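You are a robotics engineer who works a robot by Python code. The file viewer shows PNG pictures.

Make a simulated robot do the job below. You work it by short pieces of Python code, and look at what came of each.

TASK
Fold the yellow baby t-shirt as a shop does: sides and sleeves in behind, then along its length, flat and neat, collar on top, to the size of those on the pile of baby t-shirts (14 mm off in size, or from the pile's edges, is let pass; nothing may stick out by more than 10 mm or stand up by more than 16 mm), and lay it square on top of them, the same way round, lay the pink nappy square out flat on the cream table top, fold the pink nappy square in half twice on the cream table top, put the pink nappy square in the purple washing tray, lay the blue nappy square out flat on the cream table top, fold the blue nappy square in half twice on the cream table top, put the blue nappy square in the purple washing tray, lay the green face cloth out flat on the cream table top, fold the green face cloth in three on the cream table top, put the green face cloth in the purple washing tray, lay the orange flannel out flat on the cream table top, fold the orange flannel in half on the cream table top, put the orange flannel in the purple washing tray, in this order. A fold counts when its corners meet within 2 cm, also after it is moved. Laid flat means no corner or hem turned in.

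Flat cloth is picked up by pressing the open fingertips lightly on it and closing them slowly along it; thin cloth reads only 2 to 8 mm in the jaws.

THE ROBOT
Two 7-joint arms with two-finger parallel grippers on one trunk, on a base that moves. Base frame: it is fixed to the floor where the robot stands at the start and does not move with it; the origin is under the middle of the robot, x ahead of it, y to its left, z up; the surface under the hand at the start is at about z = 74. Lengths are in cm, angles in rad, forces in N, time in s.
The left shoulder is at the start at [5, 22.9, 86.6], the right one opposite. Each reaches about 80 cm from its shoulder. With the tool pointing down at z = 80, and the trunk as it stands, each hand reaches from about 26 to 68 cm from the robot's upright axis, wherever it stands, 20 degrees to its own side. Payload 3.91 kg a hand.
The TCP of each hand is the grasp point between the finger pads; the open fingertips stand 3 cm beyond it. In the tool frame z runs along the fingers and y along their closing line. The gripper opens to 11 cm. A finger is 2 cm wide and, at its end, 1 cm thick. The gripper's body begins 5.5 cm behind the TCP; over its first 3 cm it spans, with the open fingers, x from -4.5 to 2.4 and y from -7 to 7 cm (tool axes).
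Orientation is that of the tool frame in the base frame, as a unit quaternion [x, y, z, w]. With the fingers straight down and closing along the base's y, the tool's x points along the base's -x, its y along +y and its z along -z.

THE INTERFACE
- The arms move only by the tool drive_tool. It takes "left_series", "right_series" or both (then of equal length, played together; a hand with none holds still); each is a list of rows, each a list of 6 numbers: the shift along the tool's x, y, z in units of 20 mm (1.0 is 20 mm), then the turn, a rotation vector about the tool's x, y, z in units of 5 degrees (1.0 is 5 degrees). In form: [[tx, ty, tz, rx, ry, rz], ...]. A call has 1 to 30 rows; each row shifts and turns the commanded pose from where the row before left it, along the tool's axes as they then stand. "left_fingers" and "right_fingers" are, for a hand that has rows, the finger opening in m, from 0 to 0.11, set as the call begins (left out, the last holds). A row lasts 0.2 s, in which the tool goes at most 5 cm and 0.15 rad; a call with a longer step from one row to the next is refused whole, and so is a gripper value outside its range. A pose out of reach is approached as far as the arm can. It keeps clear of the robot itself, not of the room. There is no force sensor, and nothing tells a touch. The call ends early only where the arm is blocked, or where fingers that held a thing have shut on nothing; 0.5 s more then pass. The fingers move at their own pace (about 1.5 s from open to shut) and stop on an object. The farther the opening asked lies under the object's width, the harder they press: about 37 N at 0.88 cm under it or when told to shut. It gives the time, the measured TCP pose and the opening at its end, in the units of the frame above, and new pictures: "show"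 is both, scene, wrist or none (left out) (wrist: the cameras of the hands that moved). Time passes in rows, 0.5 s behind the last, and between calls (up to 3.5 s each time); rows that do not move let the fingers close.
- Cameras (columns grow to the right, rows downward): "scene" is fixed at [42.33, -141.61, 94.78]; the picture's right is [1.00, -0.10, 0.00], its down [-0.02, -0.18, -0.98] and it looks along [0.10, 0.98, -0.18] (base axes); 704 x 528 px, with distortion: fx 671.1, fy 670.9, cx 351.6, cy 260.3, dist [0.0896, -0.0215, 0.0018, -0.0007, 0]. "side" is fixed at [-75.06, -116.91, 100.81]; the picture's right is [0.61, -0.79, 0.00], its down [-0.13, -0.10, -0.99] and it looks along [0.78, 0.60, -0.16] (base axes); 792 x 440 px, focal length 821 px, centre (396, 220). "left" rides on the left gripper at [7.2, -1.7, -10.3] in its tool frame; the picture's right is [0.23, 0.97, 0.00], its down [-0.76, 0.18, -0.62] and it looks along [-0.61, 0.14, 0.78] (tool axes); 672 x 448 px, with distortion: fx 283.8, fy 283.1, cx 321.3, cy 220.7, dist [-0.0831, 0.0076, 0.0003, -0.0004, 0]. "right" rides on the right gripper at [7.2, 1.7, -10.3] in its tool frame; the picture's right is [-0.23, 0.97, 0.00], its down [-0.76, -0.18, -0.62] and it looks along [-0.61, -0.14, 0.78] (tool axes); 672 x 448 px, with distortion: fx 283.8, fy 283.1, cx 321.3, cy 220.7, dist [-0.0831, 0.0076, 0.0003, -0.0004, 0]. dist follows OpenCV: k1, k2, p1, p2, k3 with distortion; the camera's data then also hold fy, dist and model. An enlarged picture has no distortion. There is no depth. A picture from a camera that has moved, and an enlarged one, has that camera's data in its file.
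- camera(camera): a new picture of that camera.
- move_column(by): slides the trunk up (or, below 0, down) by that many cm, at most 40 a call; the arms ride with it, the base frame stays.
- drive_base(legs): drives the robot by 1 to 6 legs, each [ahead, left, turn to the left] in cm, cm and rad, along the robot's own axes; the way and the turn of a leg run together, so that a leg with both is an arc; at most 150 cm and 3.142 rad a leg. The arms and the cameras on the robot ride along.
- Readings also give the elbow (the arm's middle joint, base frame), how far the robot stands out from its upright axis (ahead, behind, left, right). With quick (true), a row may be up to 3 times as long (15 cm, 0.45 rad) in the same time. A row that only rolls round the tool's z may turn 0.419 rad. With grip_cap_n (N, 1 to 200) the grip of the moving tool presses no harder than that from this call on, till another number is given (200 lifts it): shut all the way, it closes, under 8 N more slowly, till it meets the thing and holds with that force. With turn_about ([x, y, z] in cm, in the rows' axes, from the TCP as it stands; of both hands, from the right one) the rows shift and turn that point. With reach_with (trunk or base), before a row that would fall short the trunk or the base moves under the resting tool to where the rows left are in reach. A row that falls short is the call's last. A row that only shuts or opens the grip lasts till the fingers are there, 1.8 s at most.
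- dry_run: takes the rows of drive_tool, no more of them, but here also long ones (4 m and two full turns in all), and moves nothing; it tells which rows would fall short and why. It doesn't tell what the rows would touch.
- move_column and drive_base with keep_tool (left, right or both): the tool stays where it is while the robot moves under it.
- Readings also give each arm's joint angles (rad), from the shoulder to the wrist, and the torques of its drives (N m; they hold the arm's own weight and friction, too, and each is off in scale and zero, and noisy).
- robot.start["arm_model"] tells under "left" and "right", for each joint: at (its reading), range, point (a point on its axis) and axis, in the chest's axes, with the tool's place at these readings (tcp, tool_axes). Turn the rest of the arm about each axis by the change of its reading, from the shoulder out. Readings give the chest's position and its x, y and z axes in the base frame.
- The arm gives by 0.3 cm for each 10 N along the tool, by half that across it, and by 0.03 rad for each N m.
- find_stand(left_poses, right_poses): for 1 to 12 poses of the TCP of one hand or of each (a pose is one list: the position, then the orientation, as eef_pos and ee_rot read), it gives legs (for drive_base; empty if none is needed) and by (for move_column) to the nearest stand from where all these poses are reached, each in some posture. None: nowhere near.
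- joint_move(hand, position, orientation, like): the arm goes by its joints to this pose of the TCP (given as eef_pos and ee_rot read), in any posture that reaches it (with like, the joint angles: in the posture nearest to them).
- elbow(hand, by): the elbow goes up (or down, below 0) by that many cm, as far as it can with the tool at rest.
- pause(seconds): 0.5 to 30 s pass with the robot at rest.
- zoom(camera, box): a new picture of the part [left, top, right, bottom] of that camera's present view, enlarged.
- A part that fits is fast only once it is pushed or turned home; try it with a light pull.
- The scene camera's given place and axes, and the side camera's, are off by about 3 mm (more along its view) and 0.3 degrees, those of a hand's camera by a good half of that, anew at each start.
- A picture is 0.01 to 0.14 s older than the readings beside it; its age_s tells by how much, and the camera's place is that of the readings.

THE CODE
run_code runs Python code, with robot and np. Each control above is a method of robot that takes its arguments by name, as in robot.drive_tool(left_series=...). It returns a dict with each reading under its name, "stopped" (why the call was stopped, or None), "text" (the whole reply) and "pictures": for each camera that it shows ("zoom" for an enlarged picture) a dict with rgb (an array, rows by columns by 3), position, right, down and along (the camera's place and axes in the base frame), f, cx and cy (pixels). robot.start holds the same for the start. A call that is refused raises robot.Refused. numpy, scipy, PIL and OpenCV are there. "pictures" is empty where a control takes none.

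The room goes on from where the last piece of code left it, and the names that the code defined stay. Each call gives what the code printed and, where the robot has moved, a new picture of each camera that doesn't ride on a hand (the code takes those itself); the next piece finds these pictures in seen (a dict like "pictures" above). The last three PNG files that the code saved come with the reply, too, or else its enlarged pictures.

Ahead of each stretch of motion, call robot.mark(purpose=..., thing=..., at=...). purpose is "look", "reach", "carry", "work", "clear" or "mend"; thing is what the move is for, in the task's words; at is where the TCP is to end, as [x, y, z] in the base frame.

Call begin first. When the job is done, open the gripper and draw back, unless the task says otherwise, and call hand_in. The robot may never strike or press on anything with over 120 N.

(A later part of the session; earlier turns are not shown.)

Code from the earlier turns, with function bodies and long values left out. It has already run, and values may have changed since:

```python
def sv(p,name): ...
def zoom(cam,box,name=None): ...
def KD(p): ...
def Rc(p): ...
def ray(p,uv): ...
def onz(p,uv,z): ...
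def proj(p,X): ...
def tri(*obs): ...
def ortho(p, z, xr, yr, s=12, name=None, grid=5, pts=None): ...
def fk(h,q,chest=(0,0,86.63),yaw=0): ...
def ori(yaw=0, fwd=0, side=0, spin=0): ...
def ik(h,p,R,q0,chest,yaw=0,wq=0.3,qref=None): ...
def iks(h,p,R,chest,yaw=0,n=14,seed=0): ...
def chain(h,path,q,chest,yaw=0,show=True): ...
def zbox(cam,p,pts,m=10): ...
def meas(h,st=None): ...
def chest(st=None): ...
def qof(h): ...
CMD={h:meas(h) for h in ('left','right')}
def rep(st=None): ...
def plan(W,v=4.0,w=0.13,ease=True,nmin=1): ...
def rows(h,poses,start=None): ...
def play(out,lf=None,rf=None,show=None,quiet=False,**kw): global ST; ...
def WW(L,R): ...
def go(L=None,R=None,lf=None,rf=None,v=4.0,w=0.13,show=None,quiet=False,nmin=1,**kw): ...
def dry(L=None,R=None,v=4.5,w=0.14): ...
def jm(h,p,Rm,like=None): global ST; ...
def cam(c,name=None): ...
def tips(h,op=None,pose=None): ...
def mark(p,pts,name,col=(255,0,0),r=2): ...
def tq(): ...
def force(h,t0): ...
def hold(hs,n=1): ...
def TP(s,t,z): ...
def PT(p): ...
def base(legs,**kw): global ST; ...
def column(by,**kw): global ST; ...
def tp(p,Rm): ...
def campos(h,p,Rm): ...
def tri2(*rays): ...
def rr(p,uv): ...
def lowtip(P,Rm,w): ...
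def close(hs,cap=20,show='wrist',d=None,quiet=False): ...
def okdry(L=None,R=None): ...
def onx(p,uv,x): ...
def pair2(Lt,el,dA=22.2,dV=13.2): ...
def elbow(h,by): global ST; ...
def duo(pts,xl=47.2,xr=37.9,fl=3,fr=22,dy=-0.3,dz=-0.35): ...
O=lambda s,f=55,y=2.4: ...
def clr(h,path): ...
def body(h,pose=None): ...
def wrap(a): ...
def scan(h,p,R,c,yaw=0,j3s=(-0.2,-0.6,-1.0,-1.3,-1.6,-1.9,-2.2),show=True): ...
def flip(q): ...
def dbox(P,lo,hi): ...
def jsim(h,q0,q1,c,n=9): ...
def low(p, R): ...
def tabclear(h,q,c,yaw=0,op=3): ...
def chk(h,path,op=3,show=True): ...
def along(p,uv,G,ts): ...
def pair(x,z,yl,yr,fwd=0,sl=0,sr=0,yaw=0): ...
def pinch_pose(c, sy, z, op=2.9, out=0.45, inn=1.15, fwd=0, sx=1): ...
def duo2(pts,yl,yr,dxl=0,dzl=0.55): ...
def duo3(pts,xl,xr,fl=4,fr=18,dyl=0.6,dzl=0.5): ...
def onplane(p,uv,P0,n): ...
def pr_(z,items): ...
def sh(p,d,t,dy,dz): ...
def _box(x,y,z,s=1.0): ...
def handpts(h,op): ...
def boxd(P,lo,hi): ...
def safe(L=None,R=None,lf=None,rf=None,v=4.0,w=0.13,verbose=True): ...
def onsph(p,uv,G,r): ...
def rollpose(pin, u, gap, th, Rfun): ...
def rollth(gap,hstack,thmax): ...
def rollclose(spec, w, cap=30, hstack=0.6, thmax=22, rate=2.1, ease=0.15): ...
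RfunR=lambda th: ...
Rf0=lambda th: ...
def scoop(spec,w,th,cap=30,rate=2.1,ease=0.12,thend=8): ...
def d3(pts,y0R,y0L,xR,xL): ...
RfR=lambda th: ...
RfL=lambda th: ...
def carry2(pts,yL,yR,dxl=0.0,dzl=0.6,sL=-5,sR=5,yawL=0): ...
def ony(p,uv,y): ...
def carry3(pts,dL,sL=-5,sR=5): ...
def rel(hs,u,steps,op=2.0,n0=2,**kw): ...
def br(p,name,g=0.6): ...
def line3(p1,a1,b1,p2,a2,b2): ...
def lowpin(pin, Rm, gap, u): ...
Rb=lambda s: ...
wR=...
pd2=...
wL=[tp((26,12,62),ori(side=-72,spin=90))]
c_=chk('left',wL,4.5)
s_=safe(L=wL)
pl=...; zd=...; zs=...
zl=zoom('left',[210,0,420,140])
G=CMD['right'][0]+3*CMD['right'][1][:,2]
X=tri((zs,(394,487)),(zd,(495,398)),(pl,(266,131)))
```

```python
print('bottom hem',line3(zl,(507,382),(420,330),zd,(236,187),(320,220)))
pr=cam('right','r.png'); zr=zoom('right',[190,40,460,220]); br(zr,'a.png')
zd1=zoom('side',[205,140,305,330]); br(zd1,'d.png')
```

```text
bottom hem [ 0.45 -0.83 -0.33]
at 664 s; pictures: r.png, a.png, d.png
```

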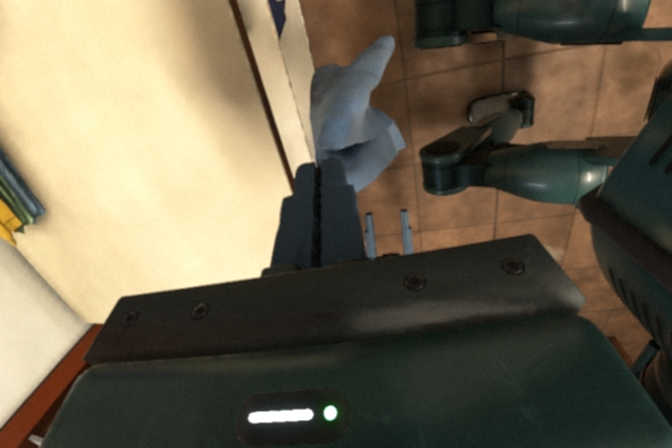

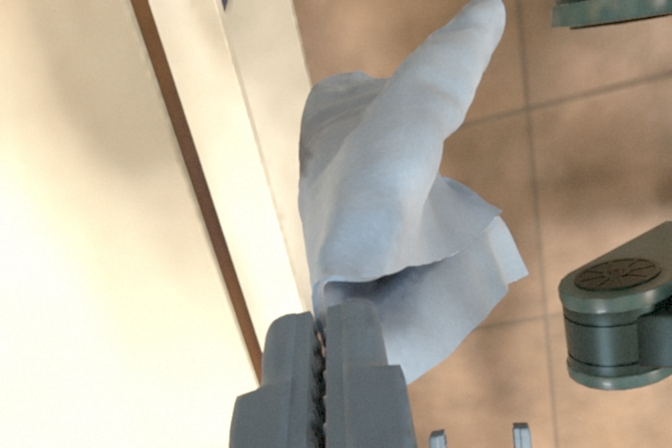

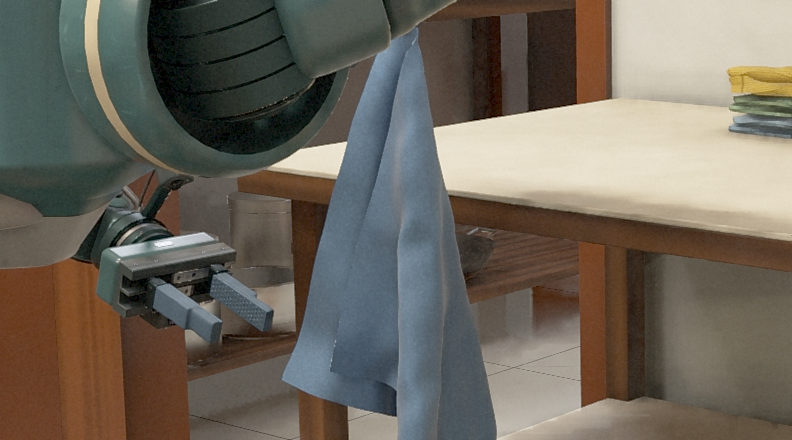

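```python
wR=[tp((28.43,-6.9,87.95),ori(yaw=-22,fwd=8,side=-8,spin=90))]
wL=[tp((25.8,9.3,61.3),ori(yaw=6,side=-75,spin=90))]
c_=chk('left',wL,4.0); s_=safe(L=wL,R=wR)
if c_>2 and s_[0]>3 and okdry(L=wL,R=wR):
    go(L=wL,R=wR,lf=3.8,v=1.0,w=0.05)
    ST=robot.pause(seconds=1.0)
    pl=cam('left','l.png'); zl=zoom('left',[230,40,440,180]); br(zl,'a.png'); zd=zoom('side',[190,255,290,335]); br(zd,'d.png')
```

```text
[ 0.4   1.17 -1.11  2.07 -0.6   0.53 -1.82] elb [ 5. 51. 79.] wr [24. 30. 67.] [6.2, 9.1, 8.9, 55.0, 25.1]
hand-hand [29.3 28.8 28.1 27.8] {}
left [25.53 12.2  62.09] d [0.03 0.02 0.01] 0.3deg open 3.81 q [ 0.43  1.18 -1.14  2.07 -0.59  0.52 -1.83] elb [ 6. 52. 79.]
right [28.22 -6.32 90.91] d [0.02 0.04 0.02] 0.3deg open 0.2 q [ 2.19  0.41 -1.59  1.92  2.09 -1.76  0.3 ] elb [ 23. -33. 108.]
t 666.7 chest [-5.72, 0.69, 90.79] stopped None
at 668 s; pictures: scene, side, l.png, a.png, d.png
```

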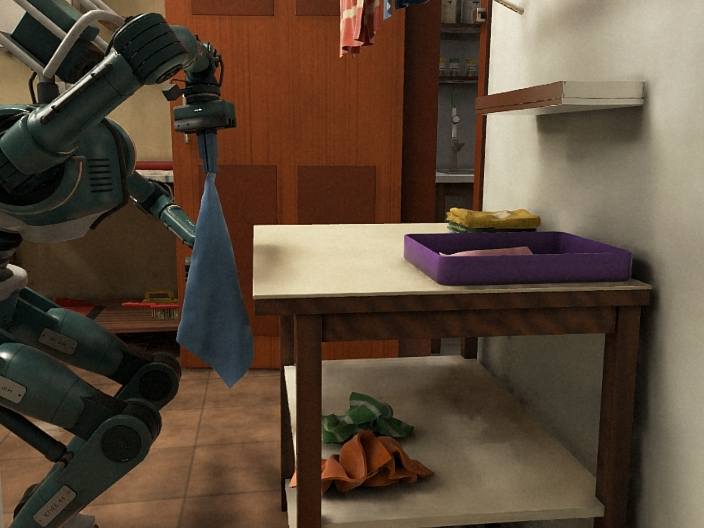

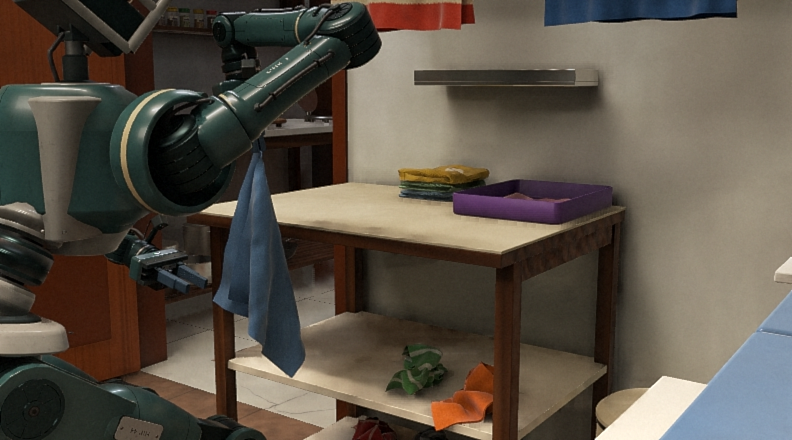

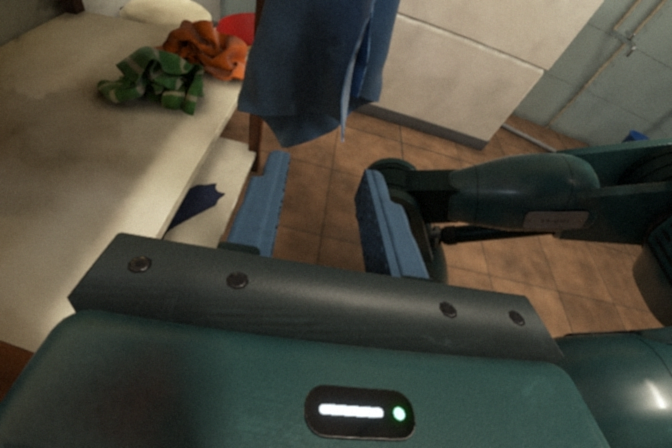

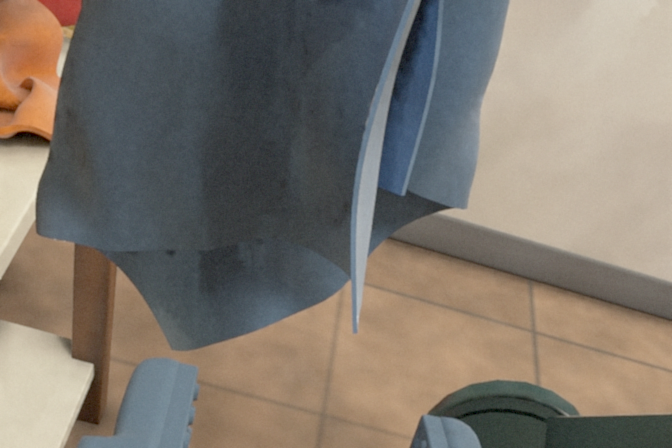

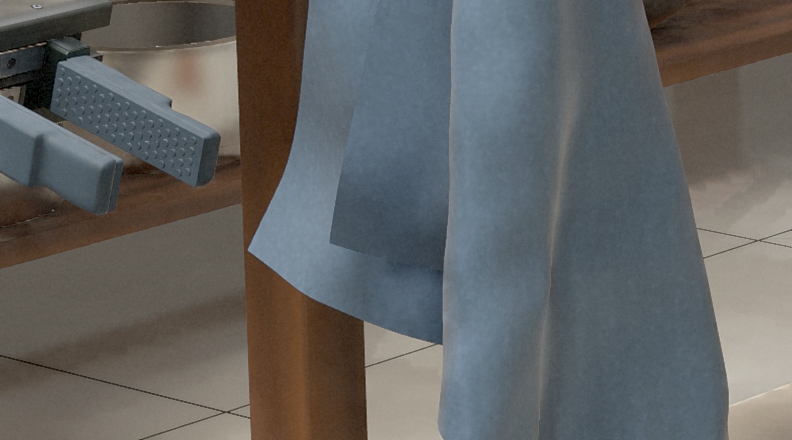

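```python
X1,r1=tri((zl,(355,333)),(zd,(248,250))); X2,r2=tri((zl,(404,195)),(zd,(331,243))); print(X1,r1,X2,r2)
T=tips('left'); print(T.round(1)); print(proj(zd,T).round(0)); print(proj(zl,T).round(0))
print('bottom',line3(zl,(355,333),(366,262),zd,(248,250),(310,297)),'hem',line3(zl,(355,333),(354,250),zd,(248,250),(285,170)))
```

```text
[24.99  3.9  59.74] [0.19, 0.19] [24.58 -0.87 60.78] [0.26, 0.26]
[[27.7  9.8 60.3]
 [28.5  9.9 60.3]
 [27.8  9.3 62.3]
 [28.6  9.4 62.3]
 [23.9  9.4 60.3]
 [23.1  9.3 60.3]
 [24.   8.9 62.3]
 [23.2  8.8 62.3]]
[[194. 196.]
 [209. 191.]
 [202. 145.]
 [218. 141.]
 [116. 218.]
 [100. 223.]
 [125. 167.]
 [108. 172.]]
[[178. 454.]
 [134. 445.]
 [196. 353.]
 [148. 343.]
 [380. 494.]
 [420. 502.]
 [413. 400.]
 [457. 409.]]
bottom [-0.03 -0.95 -0.32] hem [ 0.31 -0.3   0.9 ]
at 668 s; pictures: none, as the robot has not moved
```

```python
Rq=ori(spin=90,side=-71,yaw=-2)
B=X1+[0.25,0,0]+0.85*Rq[:,0]
wl=[tp(B-1.5*Rq[:,2],Rq),tp(B+2.0*Rq[:,2],Rq)]
s=safe(L=wl)
if okdry(L=wl) and min(s)>2:
    robot.mark(purpose='reach',thing='blue nappy square',at=list(wl[-1][0]))
    go(L=wl,lf=3.2,v=[1.8,1.3])
zl=zoom('left',[220,60,440,240]); br(zl,'l.png')
zd=zoom('side',[190,255,290,335]); br(zd,'d.png')
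```

```text
hand-hand [26.7 24.1 22.3 21.7] {}
left [25.29  4.6  60.89] d [0.03 0.03 0.02] 0.3deg open 3.19 q [ 0.68  0.95 -1.38  2.03 -0.94  0.47 -1.48] elb [12. 48. 76.]
right [28.19 -6.33 90.93] d [-0.01  0.03  0.04] 0.3deg open 0.2 q [ 2.19  0.41 -1.59  1.92  2.09 -1.76  0.3 ] elb [ 23. -33. 108.]
t 669.6 chest [-5.72, 0.69, 90.79] stopped None
at 670 s; pictures: scene, side, l.png, d.png
```

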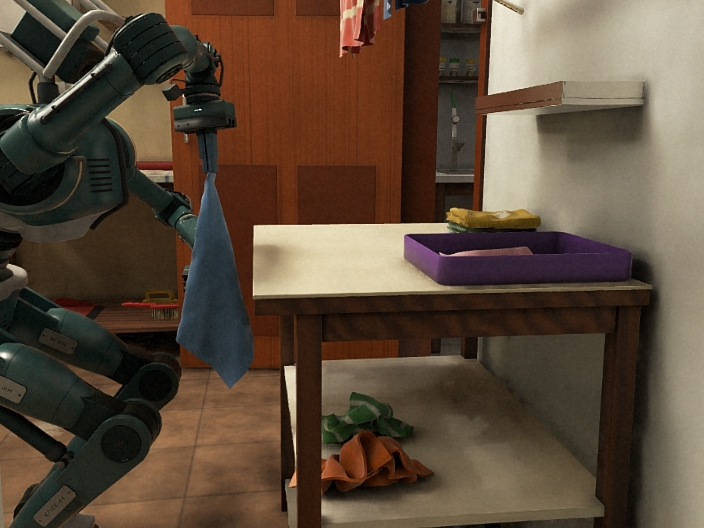

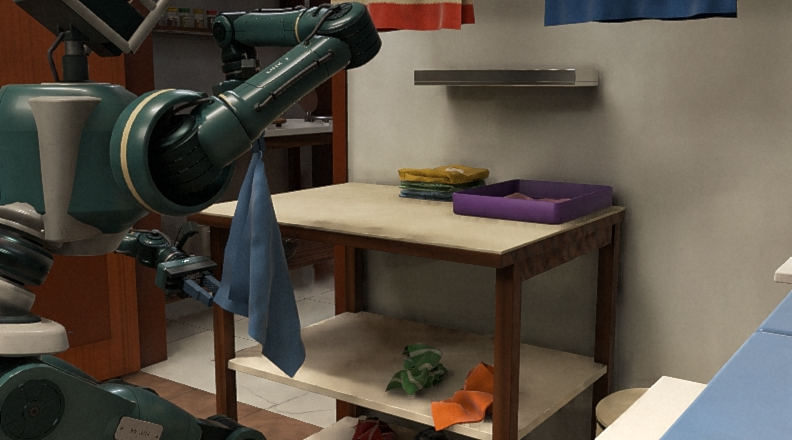

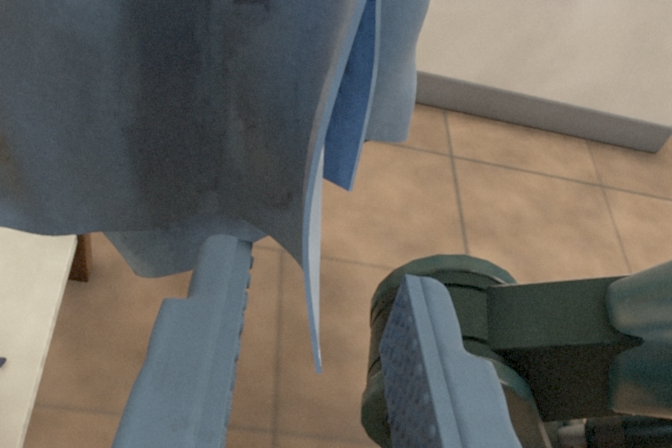

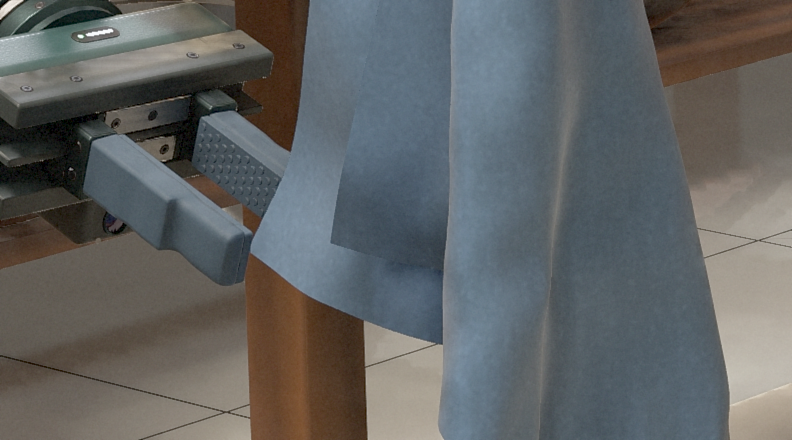

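```python
X,res=tri((zl,(316,359)),(zd,(252,257))); p,Rm=meas('left'); loc=Rm.T@(X-p); print(X,res,loc.round(2))
adj=np.array([np.clip(loc[0]+0.9,-0.6,0.6),0,np.clip(loc[2]-1.0,-0.5,0.8)]); print(adj)
close(['left'],cap=30,d={'left':tuple(Rm@adj)} if np.linalg.norm(adj)>0.3 else None,show=None)
zl=zoom('left',[220,60,440,240]); br(zl,'l.png')
zd=zoom('side',[190,255,290,335]); br(zd,'d.png')
GL=CMD['left'][0]+3*CMD['left'][1][:,2]; GR=CMD['right'][0]+3*CMD['right'][1][:,2]; print(GL,GR,np.linalg.norm(GL-GR))
```

```text
[25.04  3.52 59.65] [0.0, 0.0] [-0.82  0.22  1.43]
[0.0845341  0.         0.43317206]
left [25.25  4.2  60.8 ] d [-0.    0.07 -0.01] 0.3deg open 0.2 q [ 0.69  0.94 -1.39  2.03 -0.95  0.46 -1.46] elb [12. 48. 76.]
right [28.19 -6.33 90.93] d [-0.01  0.03  0.04] 0.3deg open 0.2 q [ 2.19  0.41 -1.59  1.92  2.09 -1.76  0.3 ] elb [ 23. -33. 108.]
t 672.1 chest [-5.72, 0.69, 90.79] stopped None
[25.15104286  1.29678146 59.83058744] [28.43 -6.9  87.95] 29.472701757499
at 672 s; pictures: scene, side, l.png, d.png
```

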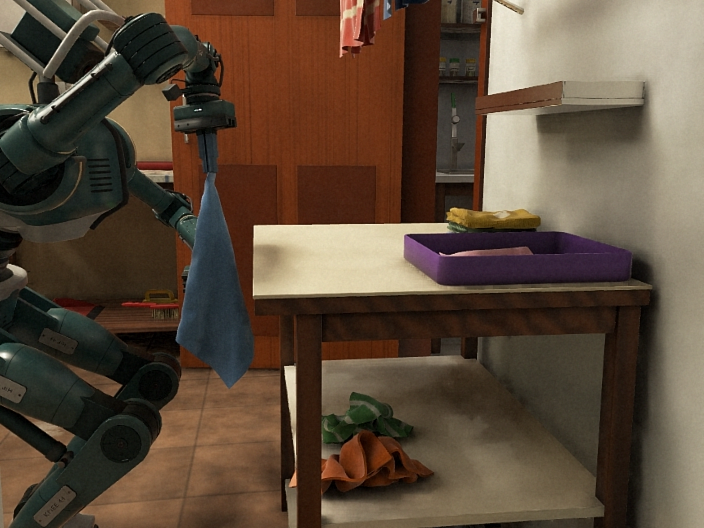

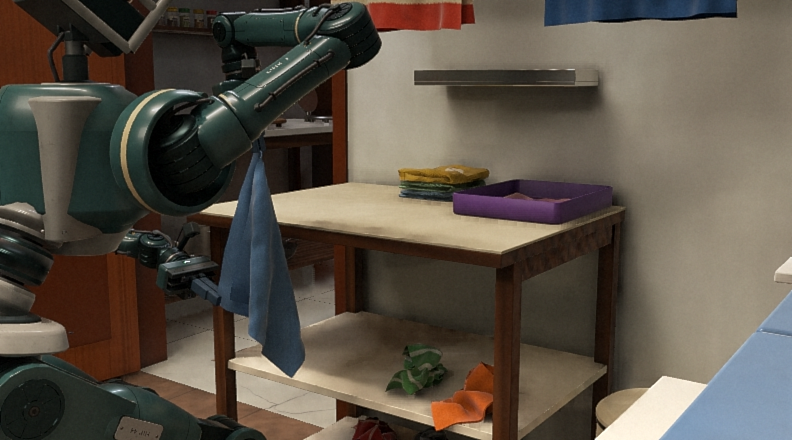

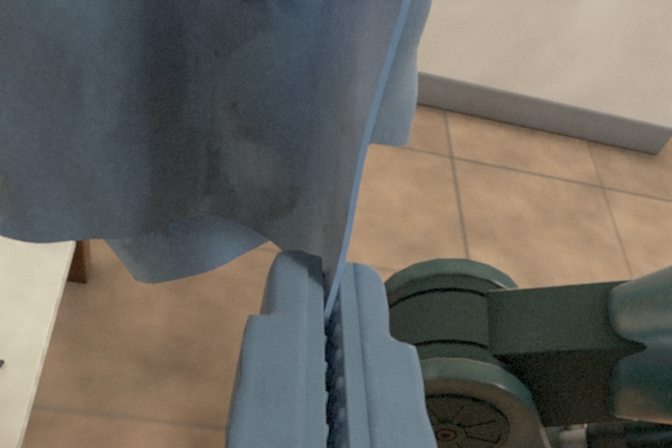

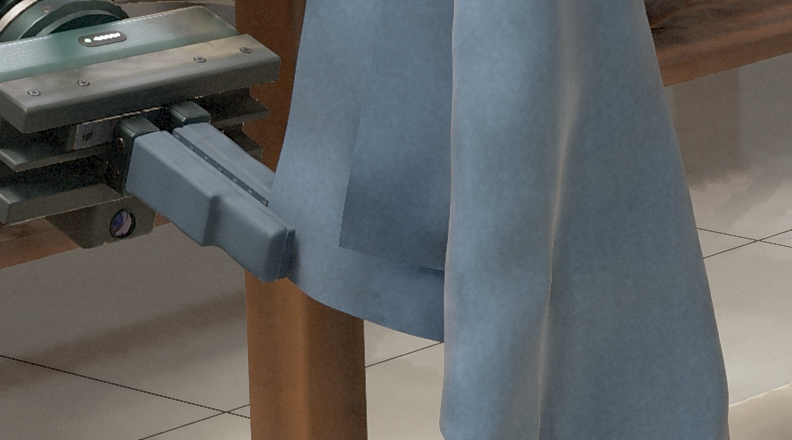

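```python
wL=[tp((25.3,6.5,64.5),ori(yaw=-2,side=-62,spin=90)),tp((25.8,12.3,73.5),ori(yaw=-1,side=-36,spin=90)),tp((26.5,15.0,82),ori(side=-2,fwd=3,spin=90))]
wR=[tp((27.8,-9.5,86.8),ori(yaw=-14,fwd=7,side=-6,spin=90)),tp((27.1,-12,84.3),ori(yaw=-7,fwd=5,side=-3,spin=90)),tp((26.5,-13.3,82),ori(fwd=3,side=0,spin=90))]
print([np.linalg.norm((a[0]+3*a[1][:,2])-(b[0]+3*b[1][:,2])).round(1) for a,b in zip(wL,wR)])
c_=chk('left',wL,0.3)
if c_>2 and okdry(L=wL,R=wR) and min(safe(L=wL,R=wR))>2:
    robot.mark(purpose='work',thing='blue nappy square',at=list(wL[-1][0]))
    go(L=wL,R=wR,v=3,w=0.12)
zd=zoom('side',zbox('side',pd2,[(26,-20,48),(26,18,88),(26,18,48),(26,-20,88)],4),'d.png'); pl=cam('left','l.png'); pr=cam('right','r.png')
```

```text
[np.float64(27.6), np.float64(26.6), np.float64(28.3)]
[ 0.87  1.14 -1.39  2.2  -1.12  0.57 -1.13] elb [11. 51. 82.] wr [26. 26. 75.] [3.8, 8.3, 8.0, 52.3, 29.5]
[ 1.32  1.2  -1.27  2.37 -1.31  1.11 -0.48] elb [12. 52. 88.] wr [26. 25. 91.] [6.0, 11.3, 11.1, 57.5, 37.4]
[ 2.13  0.83 -1.67  2.24 -1.13  1.55 -0.17] elb [ 19.  45. 102.] wr [ 25.  16. 104.] [11.0, 16.4, 16.6, 56.8, 45.7]
hand-hand [21.6 22.4 21.4 20.4 19.7 18.9 18.  17.3 16.5 15.7 15.2] {}
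left [26.29 15.08 85.03] d [-0.05 -0.02  0.04] 0.3deg open 0.2 q [ 1.85  0.81 -1.36  2.24 -1.21  1.73 -0.09] elb [21. 45. 98.]
right [ 26.43 -13.28  84.99] d [ 0.09  0.02 -0.01] 0.5deg open 0.2 q [ 2.02  0.79 -1.55  2.23  1.97 -1.63 -0.12] elb [ 20. -43. 101.]
t 675.3 chest [-5.72, 0.69, 90.8] stopped None
at 677 s; pictures: scene, side, d.png, l.png, r.png
```

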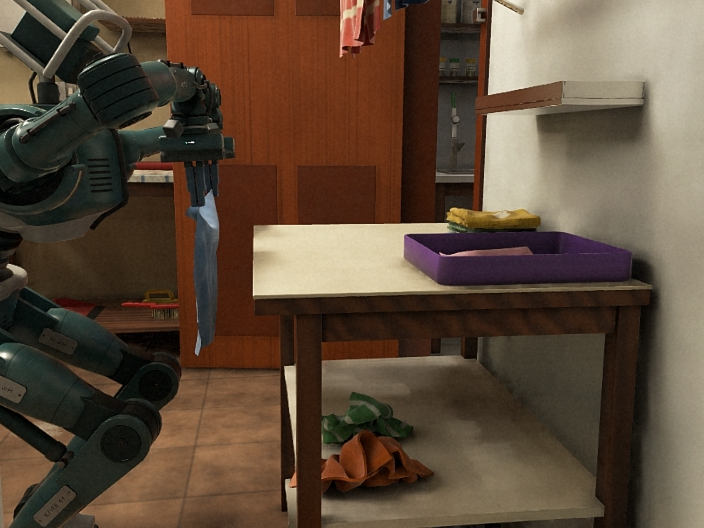

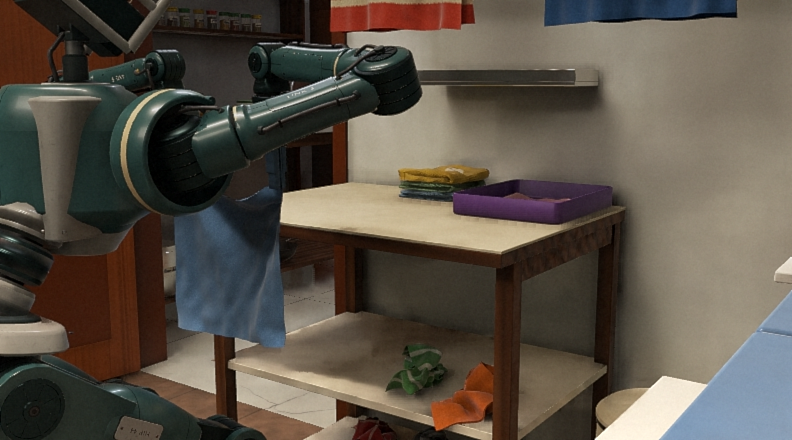

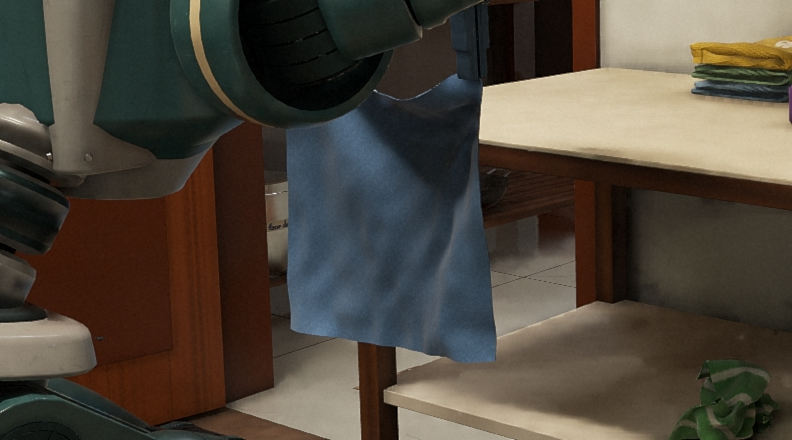

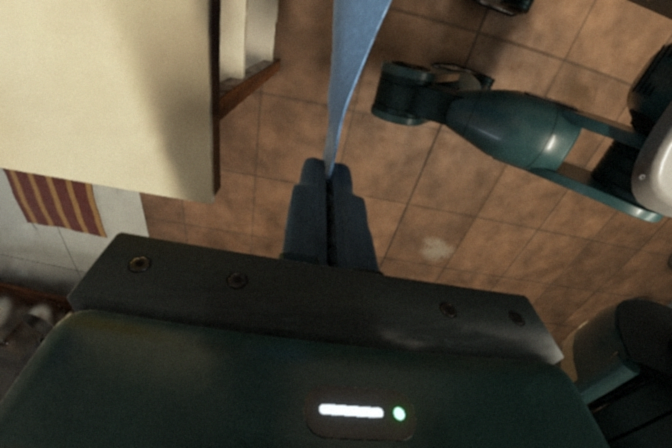

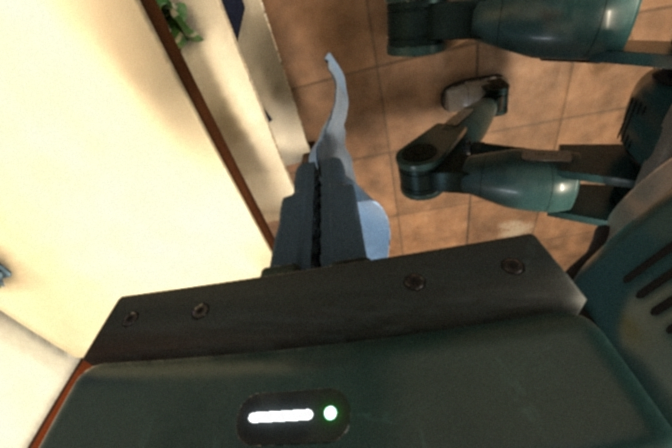

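```python
def onx(p,uv,x):
    d=ray(p,uv)[0]; o=np.array(p['position'],float); return (o+d*((x-o[0])/d[0])).round(2)
ps=cam('scene'); zs=zoom('scene',[160,180,260,370],'s.png')
zd2=zoom('side',[225,160,305,230],'d2.png')
print('BR',tri((zd,(495,361)),(pr,(328,54))), onx(zd,(495,361),26))
for x in (26,27,28): print('BL',onx(zd,(291,330),x))
print('sag',onx(zd,(405,100),24.5))
```

```text
BR (array([ 26.8 , -15.13,  54.23]), [0.14, 0.14]) [ 26.   -15.73  54.55]
BL [26.   16.46 51.82]
BL [27.   17.78 51.33]
BL [28.   19.1  50.85]
sag [24.5  -5.4  80.07]
at 677 s; pictures: s.png, d2.png
```

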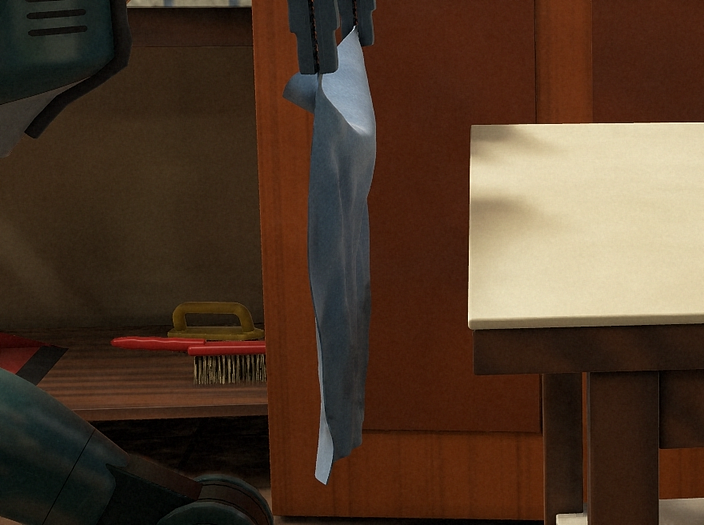

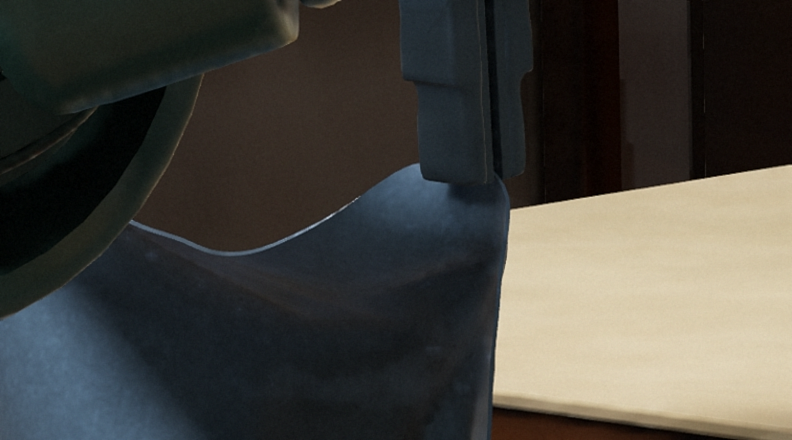

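```python
for uv in [(326,484),(340,458),(362,446)]:
    print(uv,'BL',tri((zd,(291,330)),(zs,uv)),'BR',tri((zd,(495,361)),(zs,uv)))
zr=zoom('right',[270,120,400,220]); br(zr,'a.png')
zs3=zoom('scene',[180,185,230,225]); br(zs3,'s.png')
```

```text
(326, 484) BL (array([22.65, 11.06, 49.63]), [3.92, 3.92]) BR (array([ 25.87, -15.9 ,  54.42]), [0.2, 0.2])
(340, 458) BL (array([23.63, 12.72, 50.19]), [2.83, 2.83]) BR (array([ 26.63, -14.96,  55.  ]), [0.74, 0.74])
(362, 446) BL (array([25.21, 14.95, 49.94]), [2.28, 2.28]) BR (array([ 27.93, -13.59,  54.9 ]), [1.23, 1.23])
at 677 s; pictures: a.png, s.png
```

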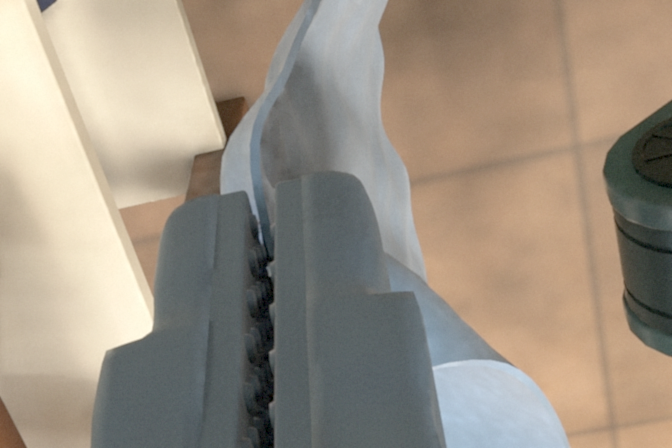

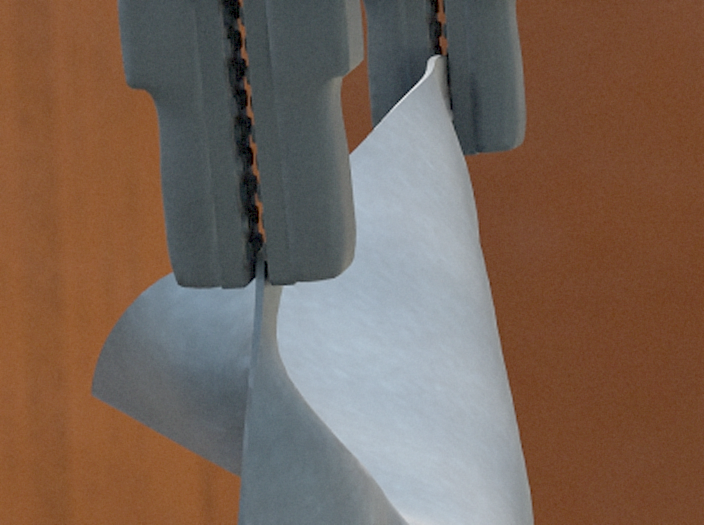

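```python
robot.mark(purpose='work',thing='blue nappy square',at=[68,20.5,77.8])
bx,by,bh=ST['robot x, y, heading']
base([[6.5-bx,5.7-by,-bh]])
yc=5.6
W=[pair(x,z,yc+hw,yc-hw,f,0,0) for x,z,f,hw in [(47,80.8,1,14.7),(54,79.2,0,14.85),(62,77.2,0,14.9),(66.5,75.7,0,14.9)]]
wL=[(w[0][0]+[0.3,0,0.5],w[0][1]) for w in W]; wR=[(w[1][0]+[-0.4,0,0],w[1][1]) for w in W]
s=safe(L=wL,R=wR)
if okdry(L=wL,R=wR) and min(s)>2:
    go(L=wL,R=wR,v=[1.8,2.6,2.6,1.6])
    pl=cam('left','l.png'); pr=cam('right','r.png'); zd=zoom('side',[180,140,450,270],'d.png')
```

```text
[6.57, 5.29, -0.007] [37.0, 30.0, 50.0, 49.0]
left [38.68 19.86 85.03] d [0. 0. 0.] 0.0deg open 0.2 q [ 1.85  0.82 -1.36  2.24 -1.21  1.72 -0.09] elb [33. 50. 97.]
right [38.67 -8.52 85.03] d [0. 0. 0.] 0.0deg open 0.2 q [ 2.02  0.79 -1.55  2.22  1.98 -1.63 -0.12] elb [ 32. -38. 101.]
t 678.8 chest [6.58, 5.49, 90.79] stopped None
hand-hand [15.4 15.7 15.8 16.  16.1 16.2 16.2 16.2 16.2] {'washing1': np.float64(4.9), 'pile': np.float64(5.1)}
left [66.79 20.51 79.23] d [-0.01  0.01  0.03] 0.3deg open 0.2 q [ 1.69  0.33 -1.54  0.95 -1.52  1.69 -0.94] elb [41. 36. 94.]
right [66.09 -9.34 78.66] d [-0.01 -0.04 -0.04] 0.2deg open 0.2 q [ 1.74  0.34 -1.67  0.99  1.74 -1.62 -0.92] elb [ 41. -26.  96.]
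t 683.2 chest [6.63, 5.5, 90.77] stopped None
at 684 s; pictures: scene, side, l.png, r.png, d.png
```

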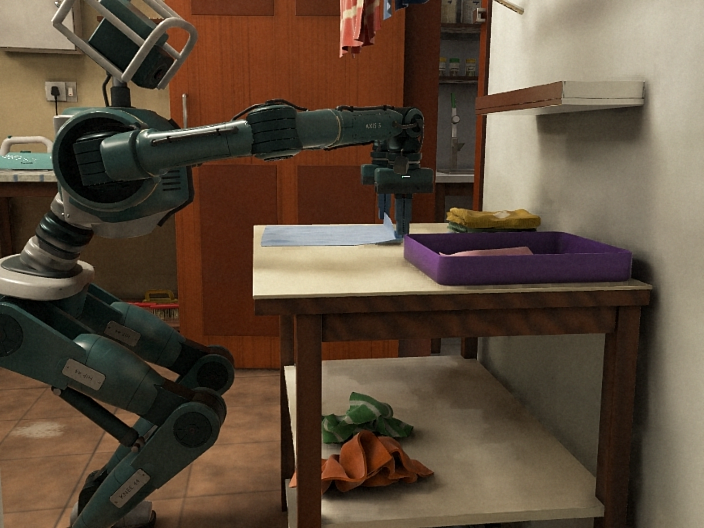

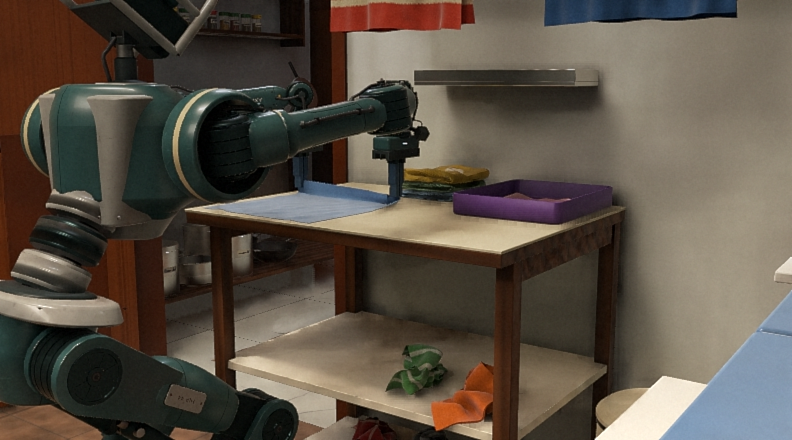

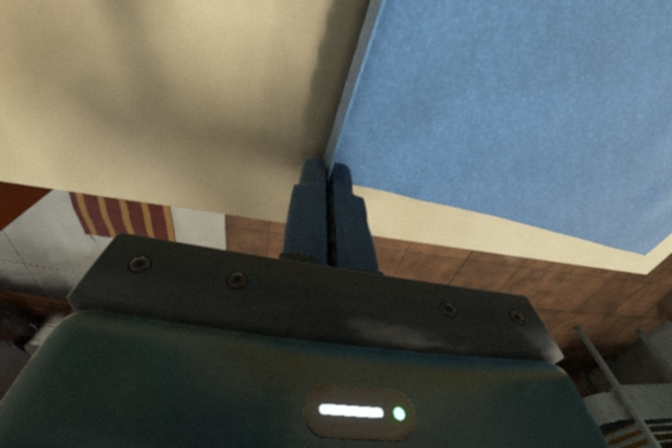

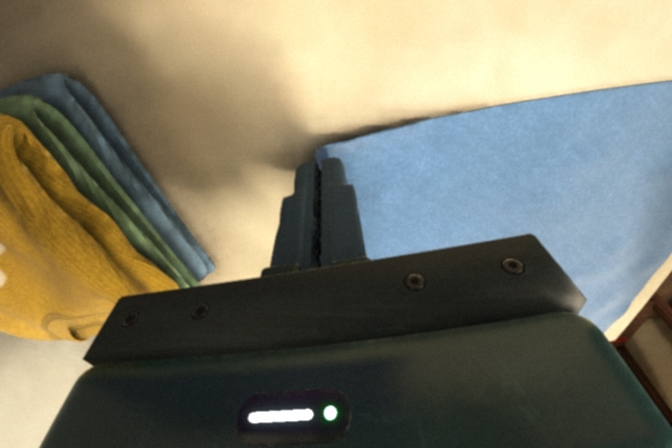

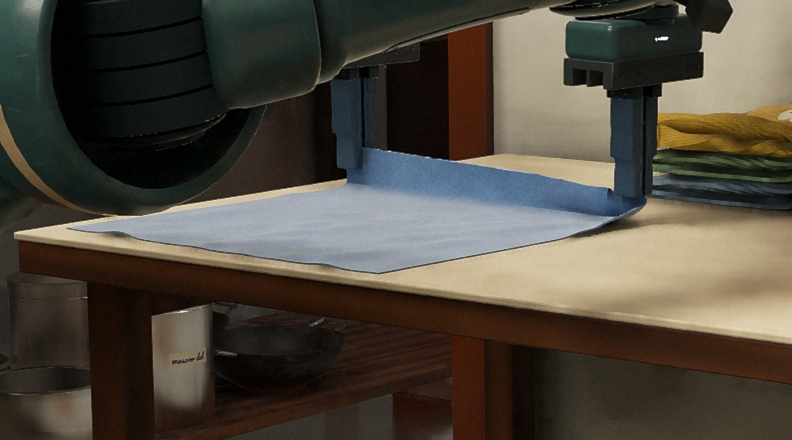

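```python
print('NR',onz(zd,(379,273),74.3),'NL',onz(zd,(66,229),74.6),'tabcorner',onz(zd,(14,233),74.2))
print('left cam: NL',onz(pl,(648,253),74.8),'table corner',onz(pl,(647,275),74.5),'hem',onz(pl,(370,189),74.8),onz(pl,(500,216),74.8),'edge',onz(pl,(400,240),74.5),onz(pl,(200,211),74.5))
print('right cam hem',onz(pr,(400,124),74.2),onz(pr,(520,99),74),onz(pr,(660,81),74))
```

```text
NR [39.06961662 -8.59530425 74.3       ] NL [37.96433303 21.6071329  74.6       ] tabcorner [36.08832644 25.19234993 74.2       ]
left cam: NL [38.47432508 21.74276539 74.8       ] table corner [34.95049624 24.21441236 74.5       ] hem [63.51636031 21.60310252 74.8       ] [54.19280241 21.51679451 74.8       ] edge [59.87813409 25.35607456 74.5       ] [73.89222589 25.99869516 74.5       ]
right cam hem [ 61.54538759 -10.65049418  74.2       ] [ 55.08653766 -10.64901146  74.        ] [ 46.93826439 -10.32724336  74.        ]
at 684 s; pictures: none, as the robot has not moved
```

```python
yl,yr=yc+15.0,yc-14.8
wL=[tp((67.9,yl,74.8),ori(fwd=-3,spin=90))]; wR=[tp((67.2,yr,74.25),ori(fwd=-3,spin=90))]
w2L=[tp((70.6,yl+0.2,74.9),ori(fwd=5,spin=90)),tp((70.6,yl+0.2,78.0),ori(fwd=6,spin=90))]
w2R=[tp((69.9,yr+0.2,74.3),ori(fwd=5,spin=90)),tp((69.9,yr+0.2,77.6),ori(fwd=6,spin=90))]
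s=safe(L=wL+w2L,R=wR+w2R,lf=2.6,rf=2.6)
if okdry(L=wL+w2L,R=wR+w2R) and min(s)>0.3:
    go(L=wL,R=wR,v=0.9,quiet=True)
    robot.mark(purpose='clear',thing='blue nappy square',at=list(w2L[-1][0]))
    play(hold(['left','right'],2),lf=2.9,rf=2.9,quiet=True,grip_cap_n=200)
    go(L=w2L,R=w2R,v=[1.0,1.6],w=0.08)
    ST=robot.pause(seconds=0.6)
    pl=cam('left','l.png'); pr=cam('right','r.png'); zd=zoom('side',[180,140,450,270],'d.png')
```

```text
hand-hand [16.2 16.2 16.2 16.2] {'pile': np.float64(2.0)}
left [70.33 20.91 81.02] d [0.04 0.11 0.04] 0.2deg open 2.91 q [ 1.72  0.26 -1.54  0.79 -1.57  1.63 -1.04] elb [42. 34. 95.]
right [69.57 -9.05 80.6 ] d [-0.02 -0.05  0.02] 0.2deg open 2.88 q [ 1.78  0.26 -1.69  0.84  1.71 -1.56 -1.  ] elb [ 41. -24.  97.]
t 689.4 chest [6.63, 5.5, 90.79] stopped None
at 690 s; pictures: scene, side, l.png, r.png, d.png
```

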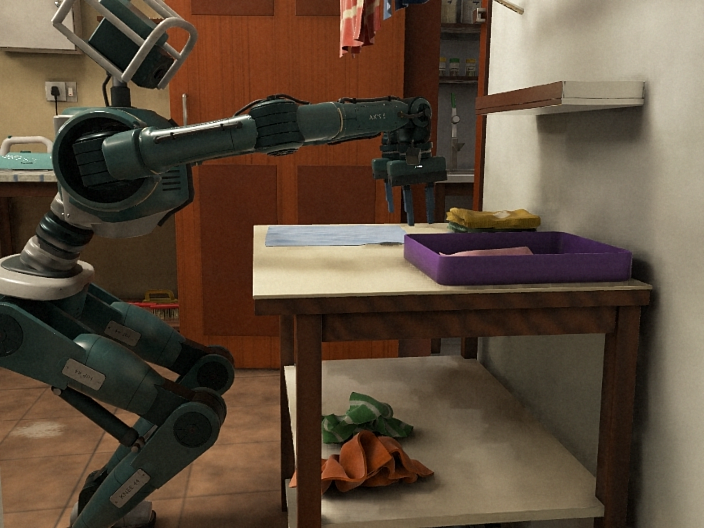

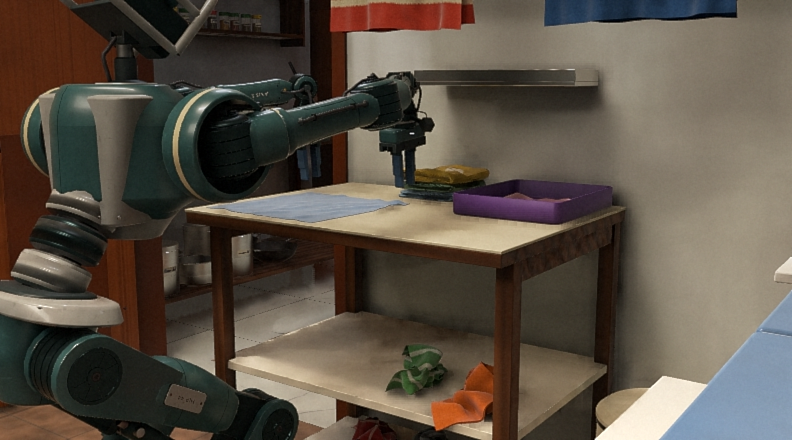

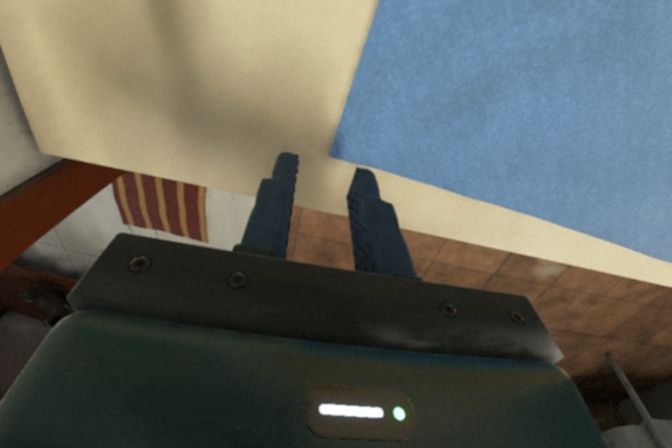

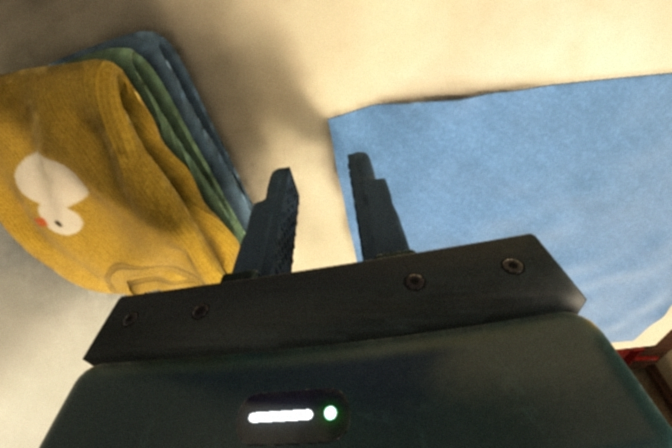

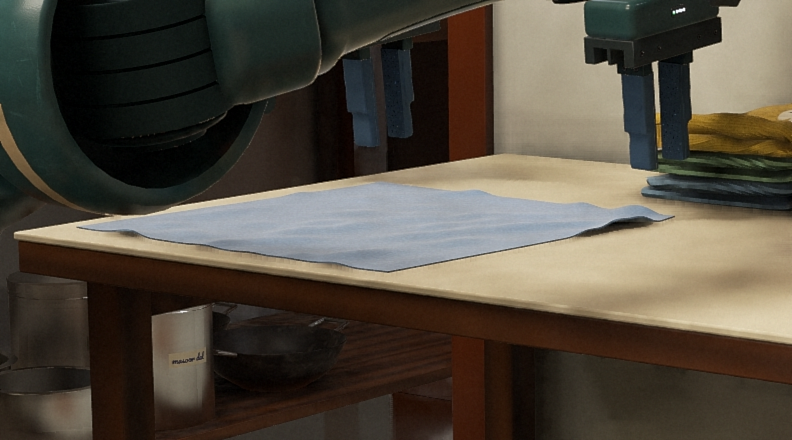

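```python
zl=zoom('left',[280,110,400,190],'l.png'); zr=zoom('right',[290,80,410,160],'r.png')
print('NR',onz(zd,(389,271),74.3),'NL',onz(zd,(78,227),74.6),'FR',onz(zd,(675,216),74.5))
for z in (74.6,75): print('FL',onz(pl,(329,156),z))
for z in (74.0,74.4): print('FR',onz(pr,(329,118),z))
print(tri((pr,(329,118)),(zd,(675,216))))
zs=zoom('scene',[250,205,430,265],'s.png')
```

```text
NR [40.05123748 -8.57448145 74.3       ] NL [39.14303798 21.68726393 74.6       ] FR [70.83411991 -9.39552425 74.5       ]
FL [70.40327746 21.32901181 74.6       ]
FL [70.41624065 21.14646263 75.        ]
FR [ 69.40094063 -10.81193832  74.        ]
FR [ 69.33960074 -10.94578411  74.4       ]
(array([ 69.17, -10.89,  74.78]), [0.22, 0.22])
at 690 s; pictures: l.png, r.png, s.png
```

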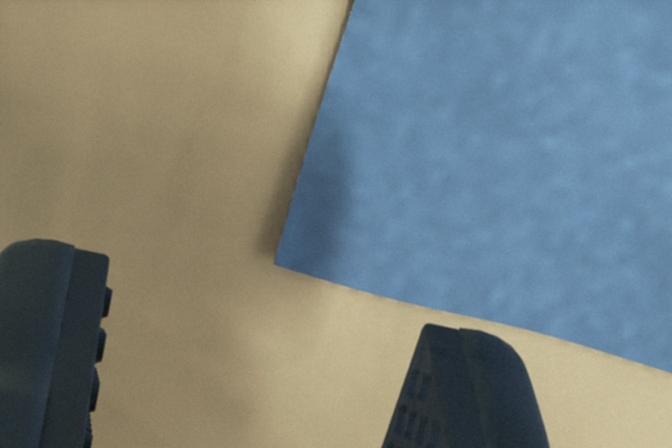

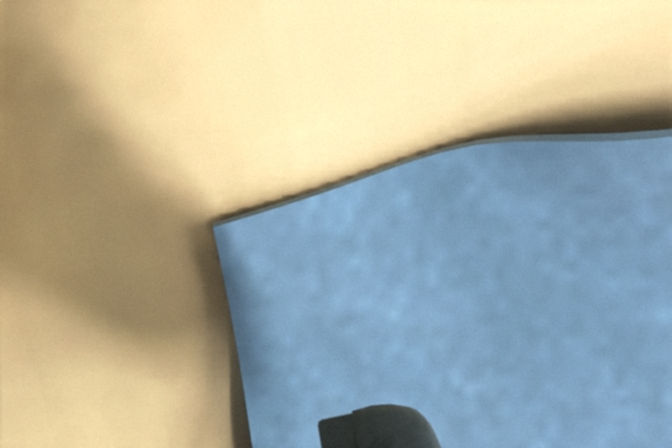

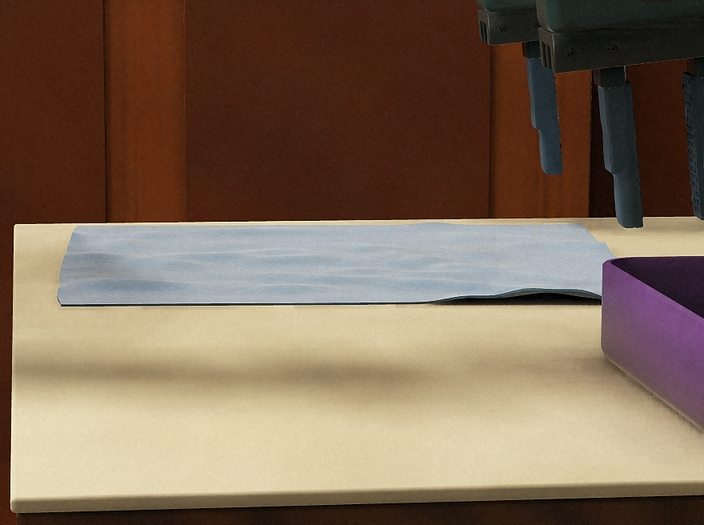

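```python
cR=onz(zr,(213,225),74.1); cL=onz(zl,(274,264),74.7); print(cR,cL)
Rt=ori(fwd=-4,spin=90)
pL=pinch_pose(cL,1,74.3,op=2.9,out=0.35,inn=1.05); pR=pinch_pose(cR,-1,73.62,op=2.9,out=0.35,inn=1.05); print(pL,pR)
wL=[tp(pL+[0,0,2.0],Rt),tp(pL,Rt)]; wR=[tp(pR+[0,0,2.0],Rt),tp(pR,Rt)]
s=safe(L=wL,R=wR)
if okdry(L=wL,R=wR) and s[1]>0.8:
    robot.mark(purpose='reach',thing='blue nappy square',at=list(wL[-1][0]))
    go(L=wL,R=wR,v=[1.3,0.9],w=0.08)
    zl=zoom('left',[240,110,420,230],'l.png'); zr=zoom('right',[240,110,420,230],'r.png')
```

```text
[ 69.46525413 -10.80106326  74.1       ] [70.39569153 21.31393461 74.7       ]
[69.29569153 20.26393461 74.3       ] [68.36525413 -9.75106326 73.62      ]
hand-hand [16.4 16.4] {'pile': np.float64(1.8)}
left [69.5  20.31 77.62] d [-0.    0.05  0.33] 0.2deg open 2.91 q [ 1.66  0.13 -1.55  0.52 -1.52  1.73 -1.16] elb [43. 30. 94.]
right [68.52 -9.76 76.8 ] d [-0.05 -0.01  0.19] 0.3deg open 2.88 q [ 1.69  0.18 -1.68  0.65  1.74 -1.67 -1.1 ] elb [ 42. -21.  94.]
t 691.4 chest [6.58, 5.5, 90.81] stopped None
at 691 s; pictures: scene, side, l.png, r.png
```

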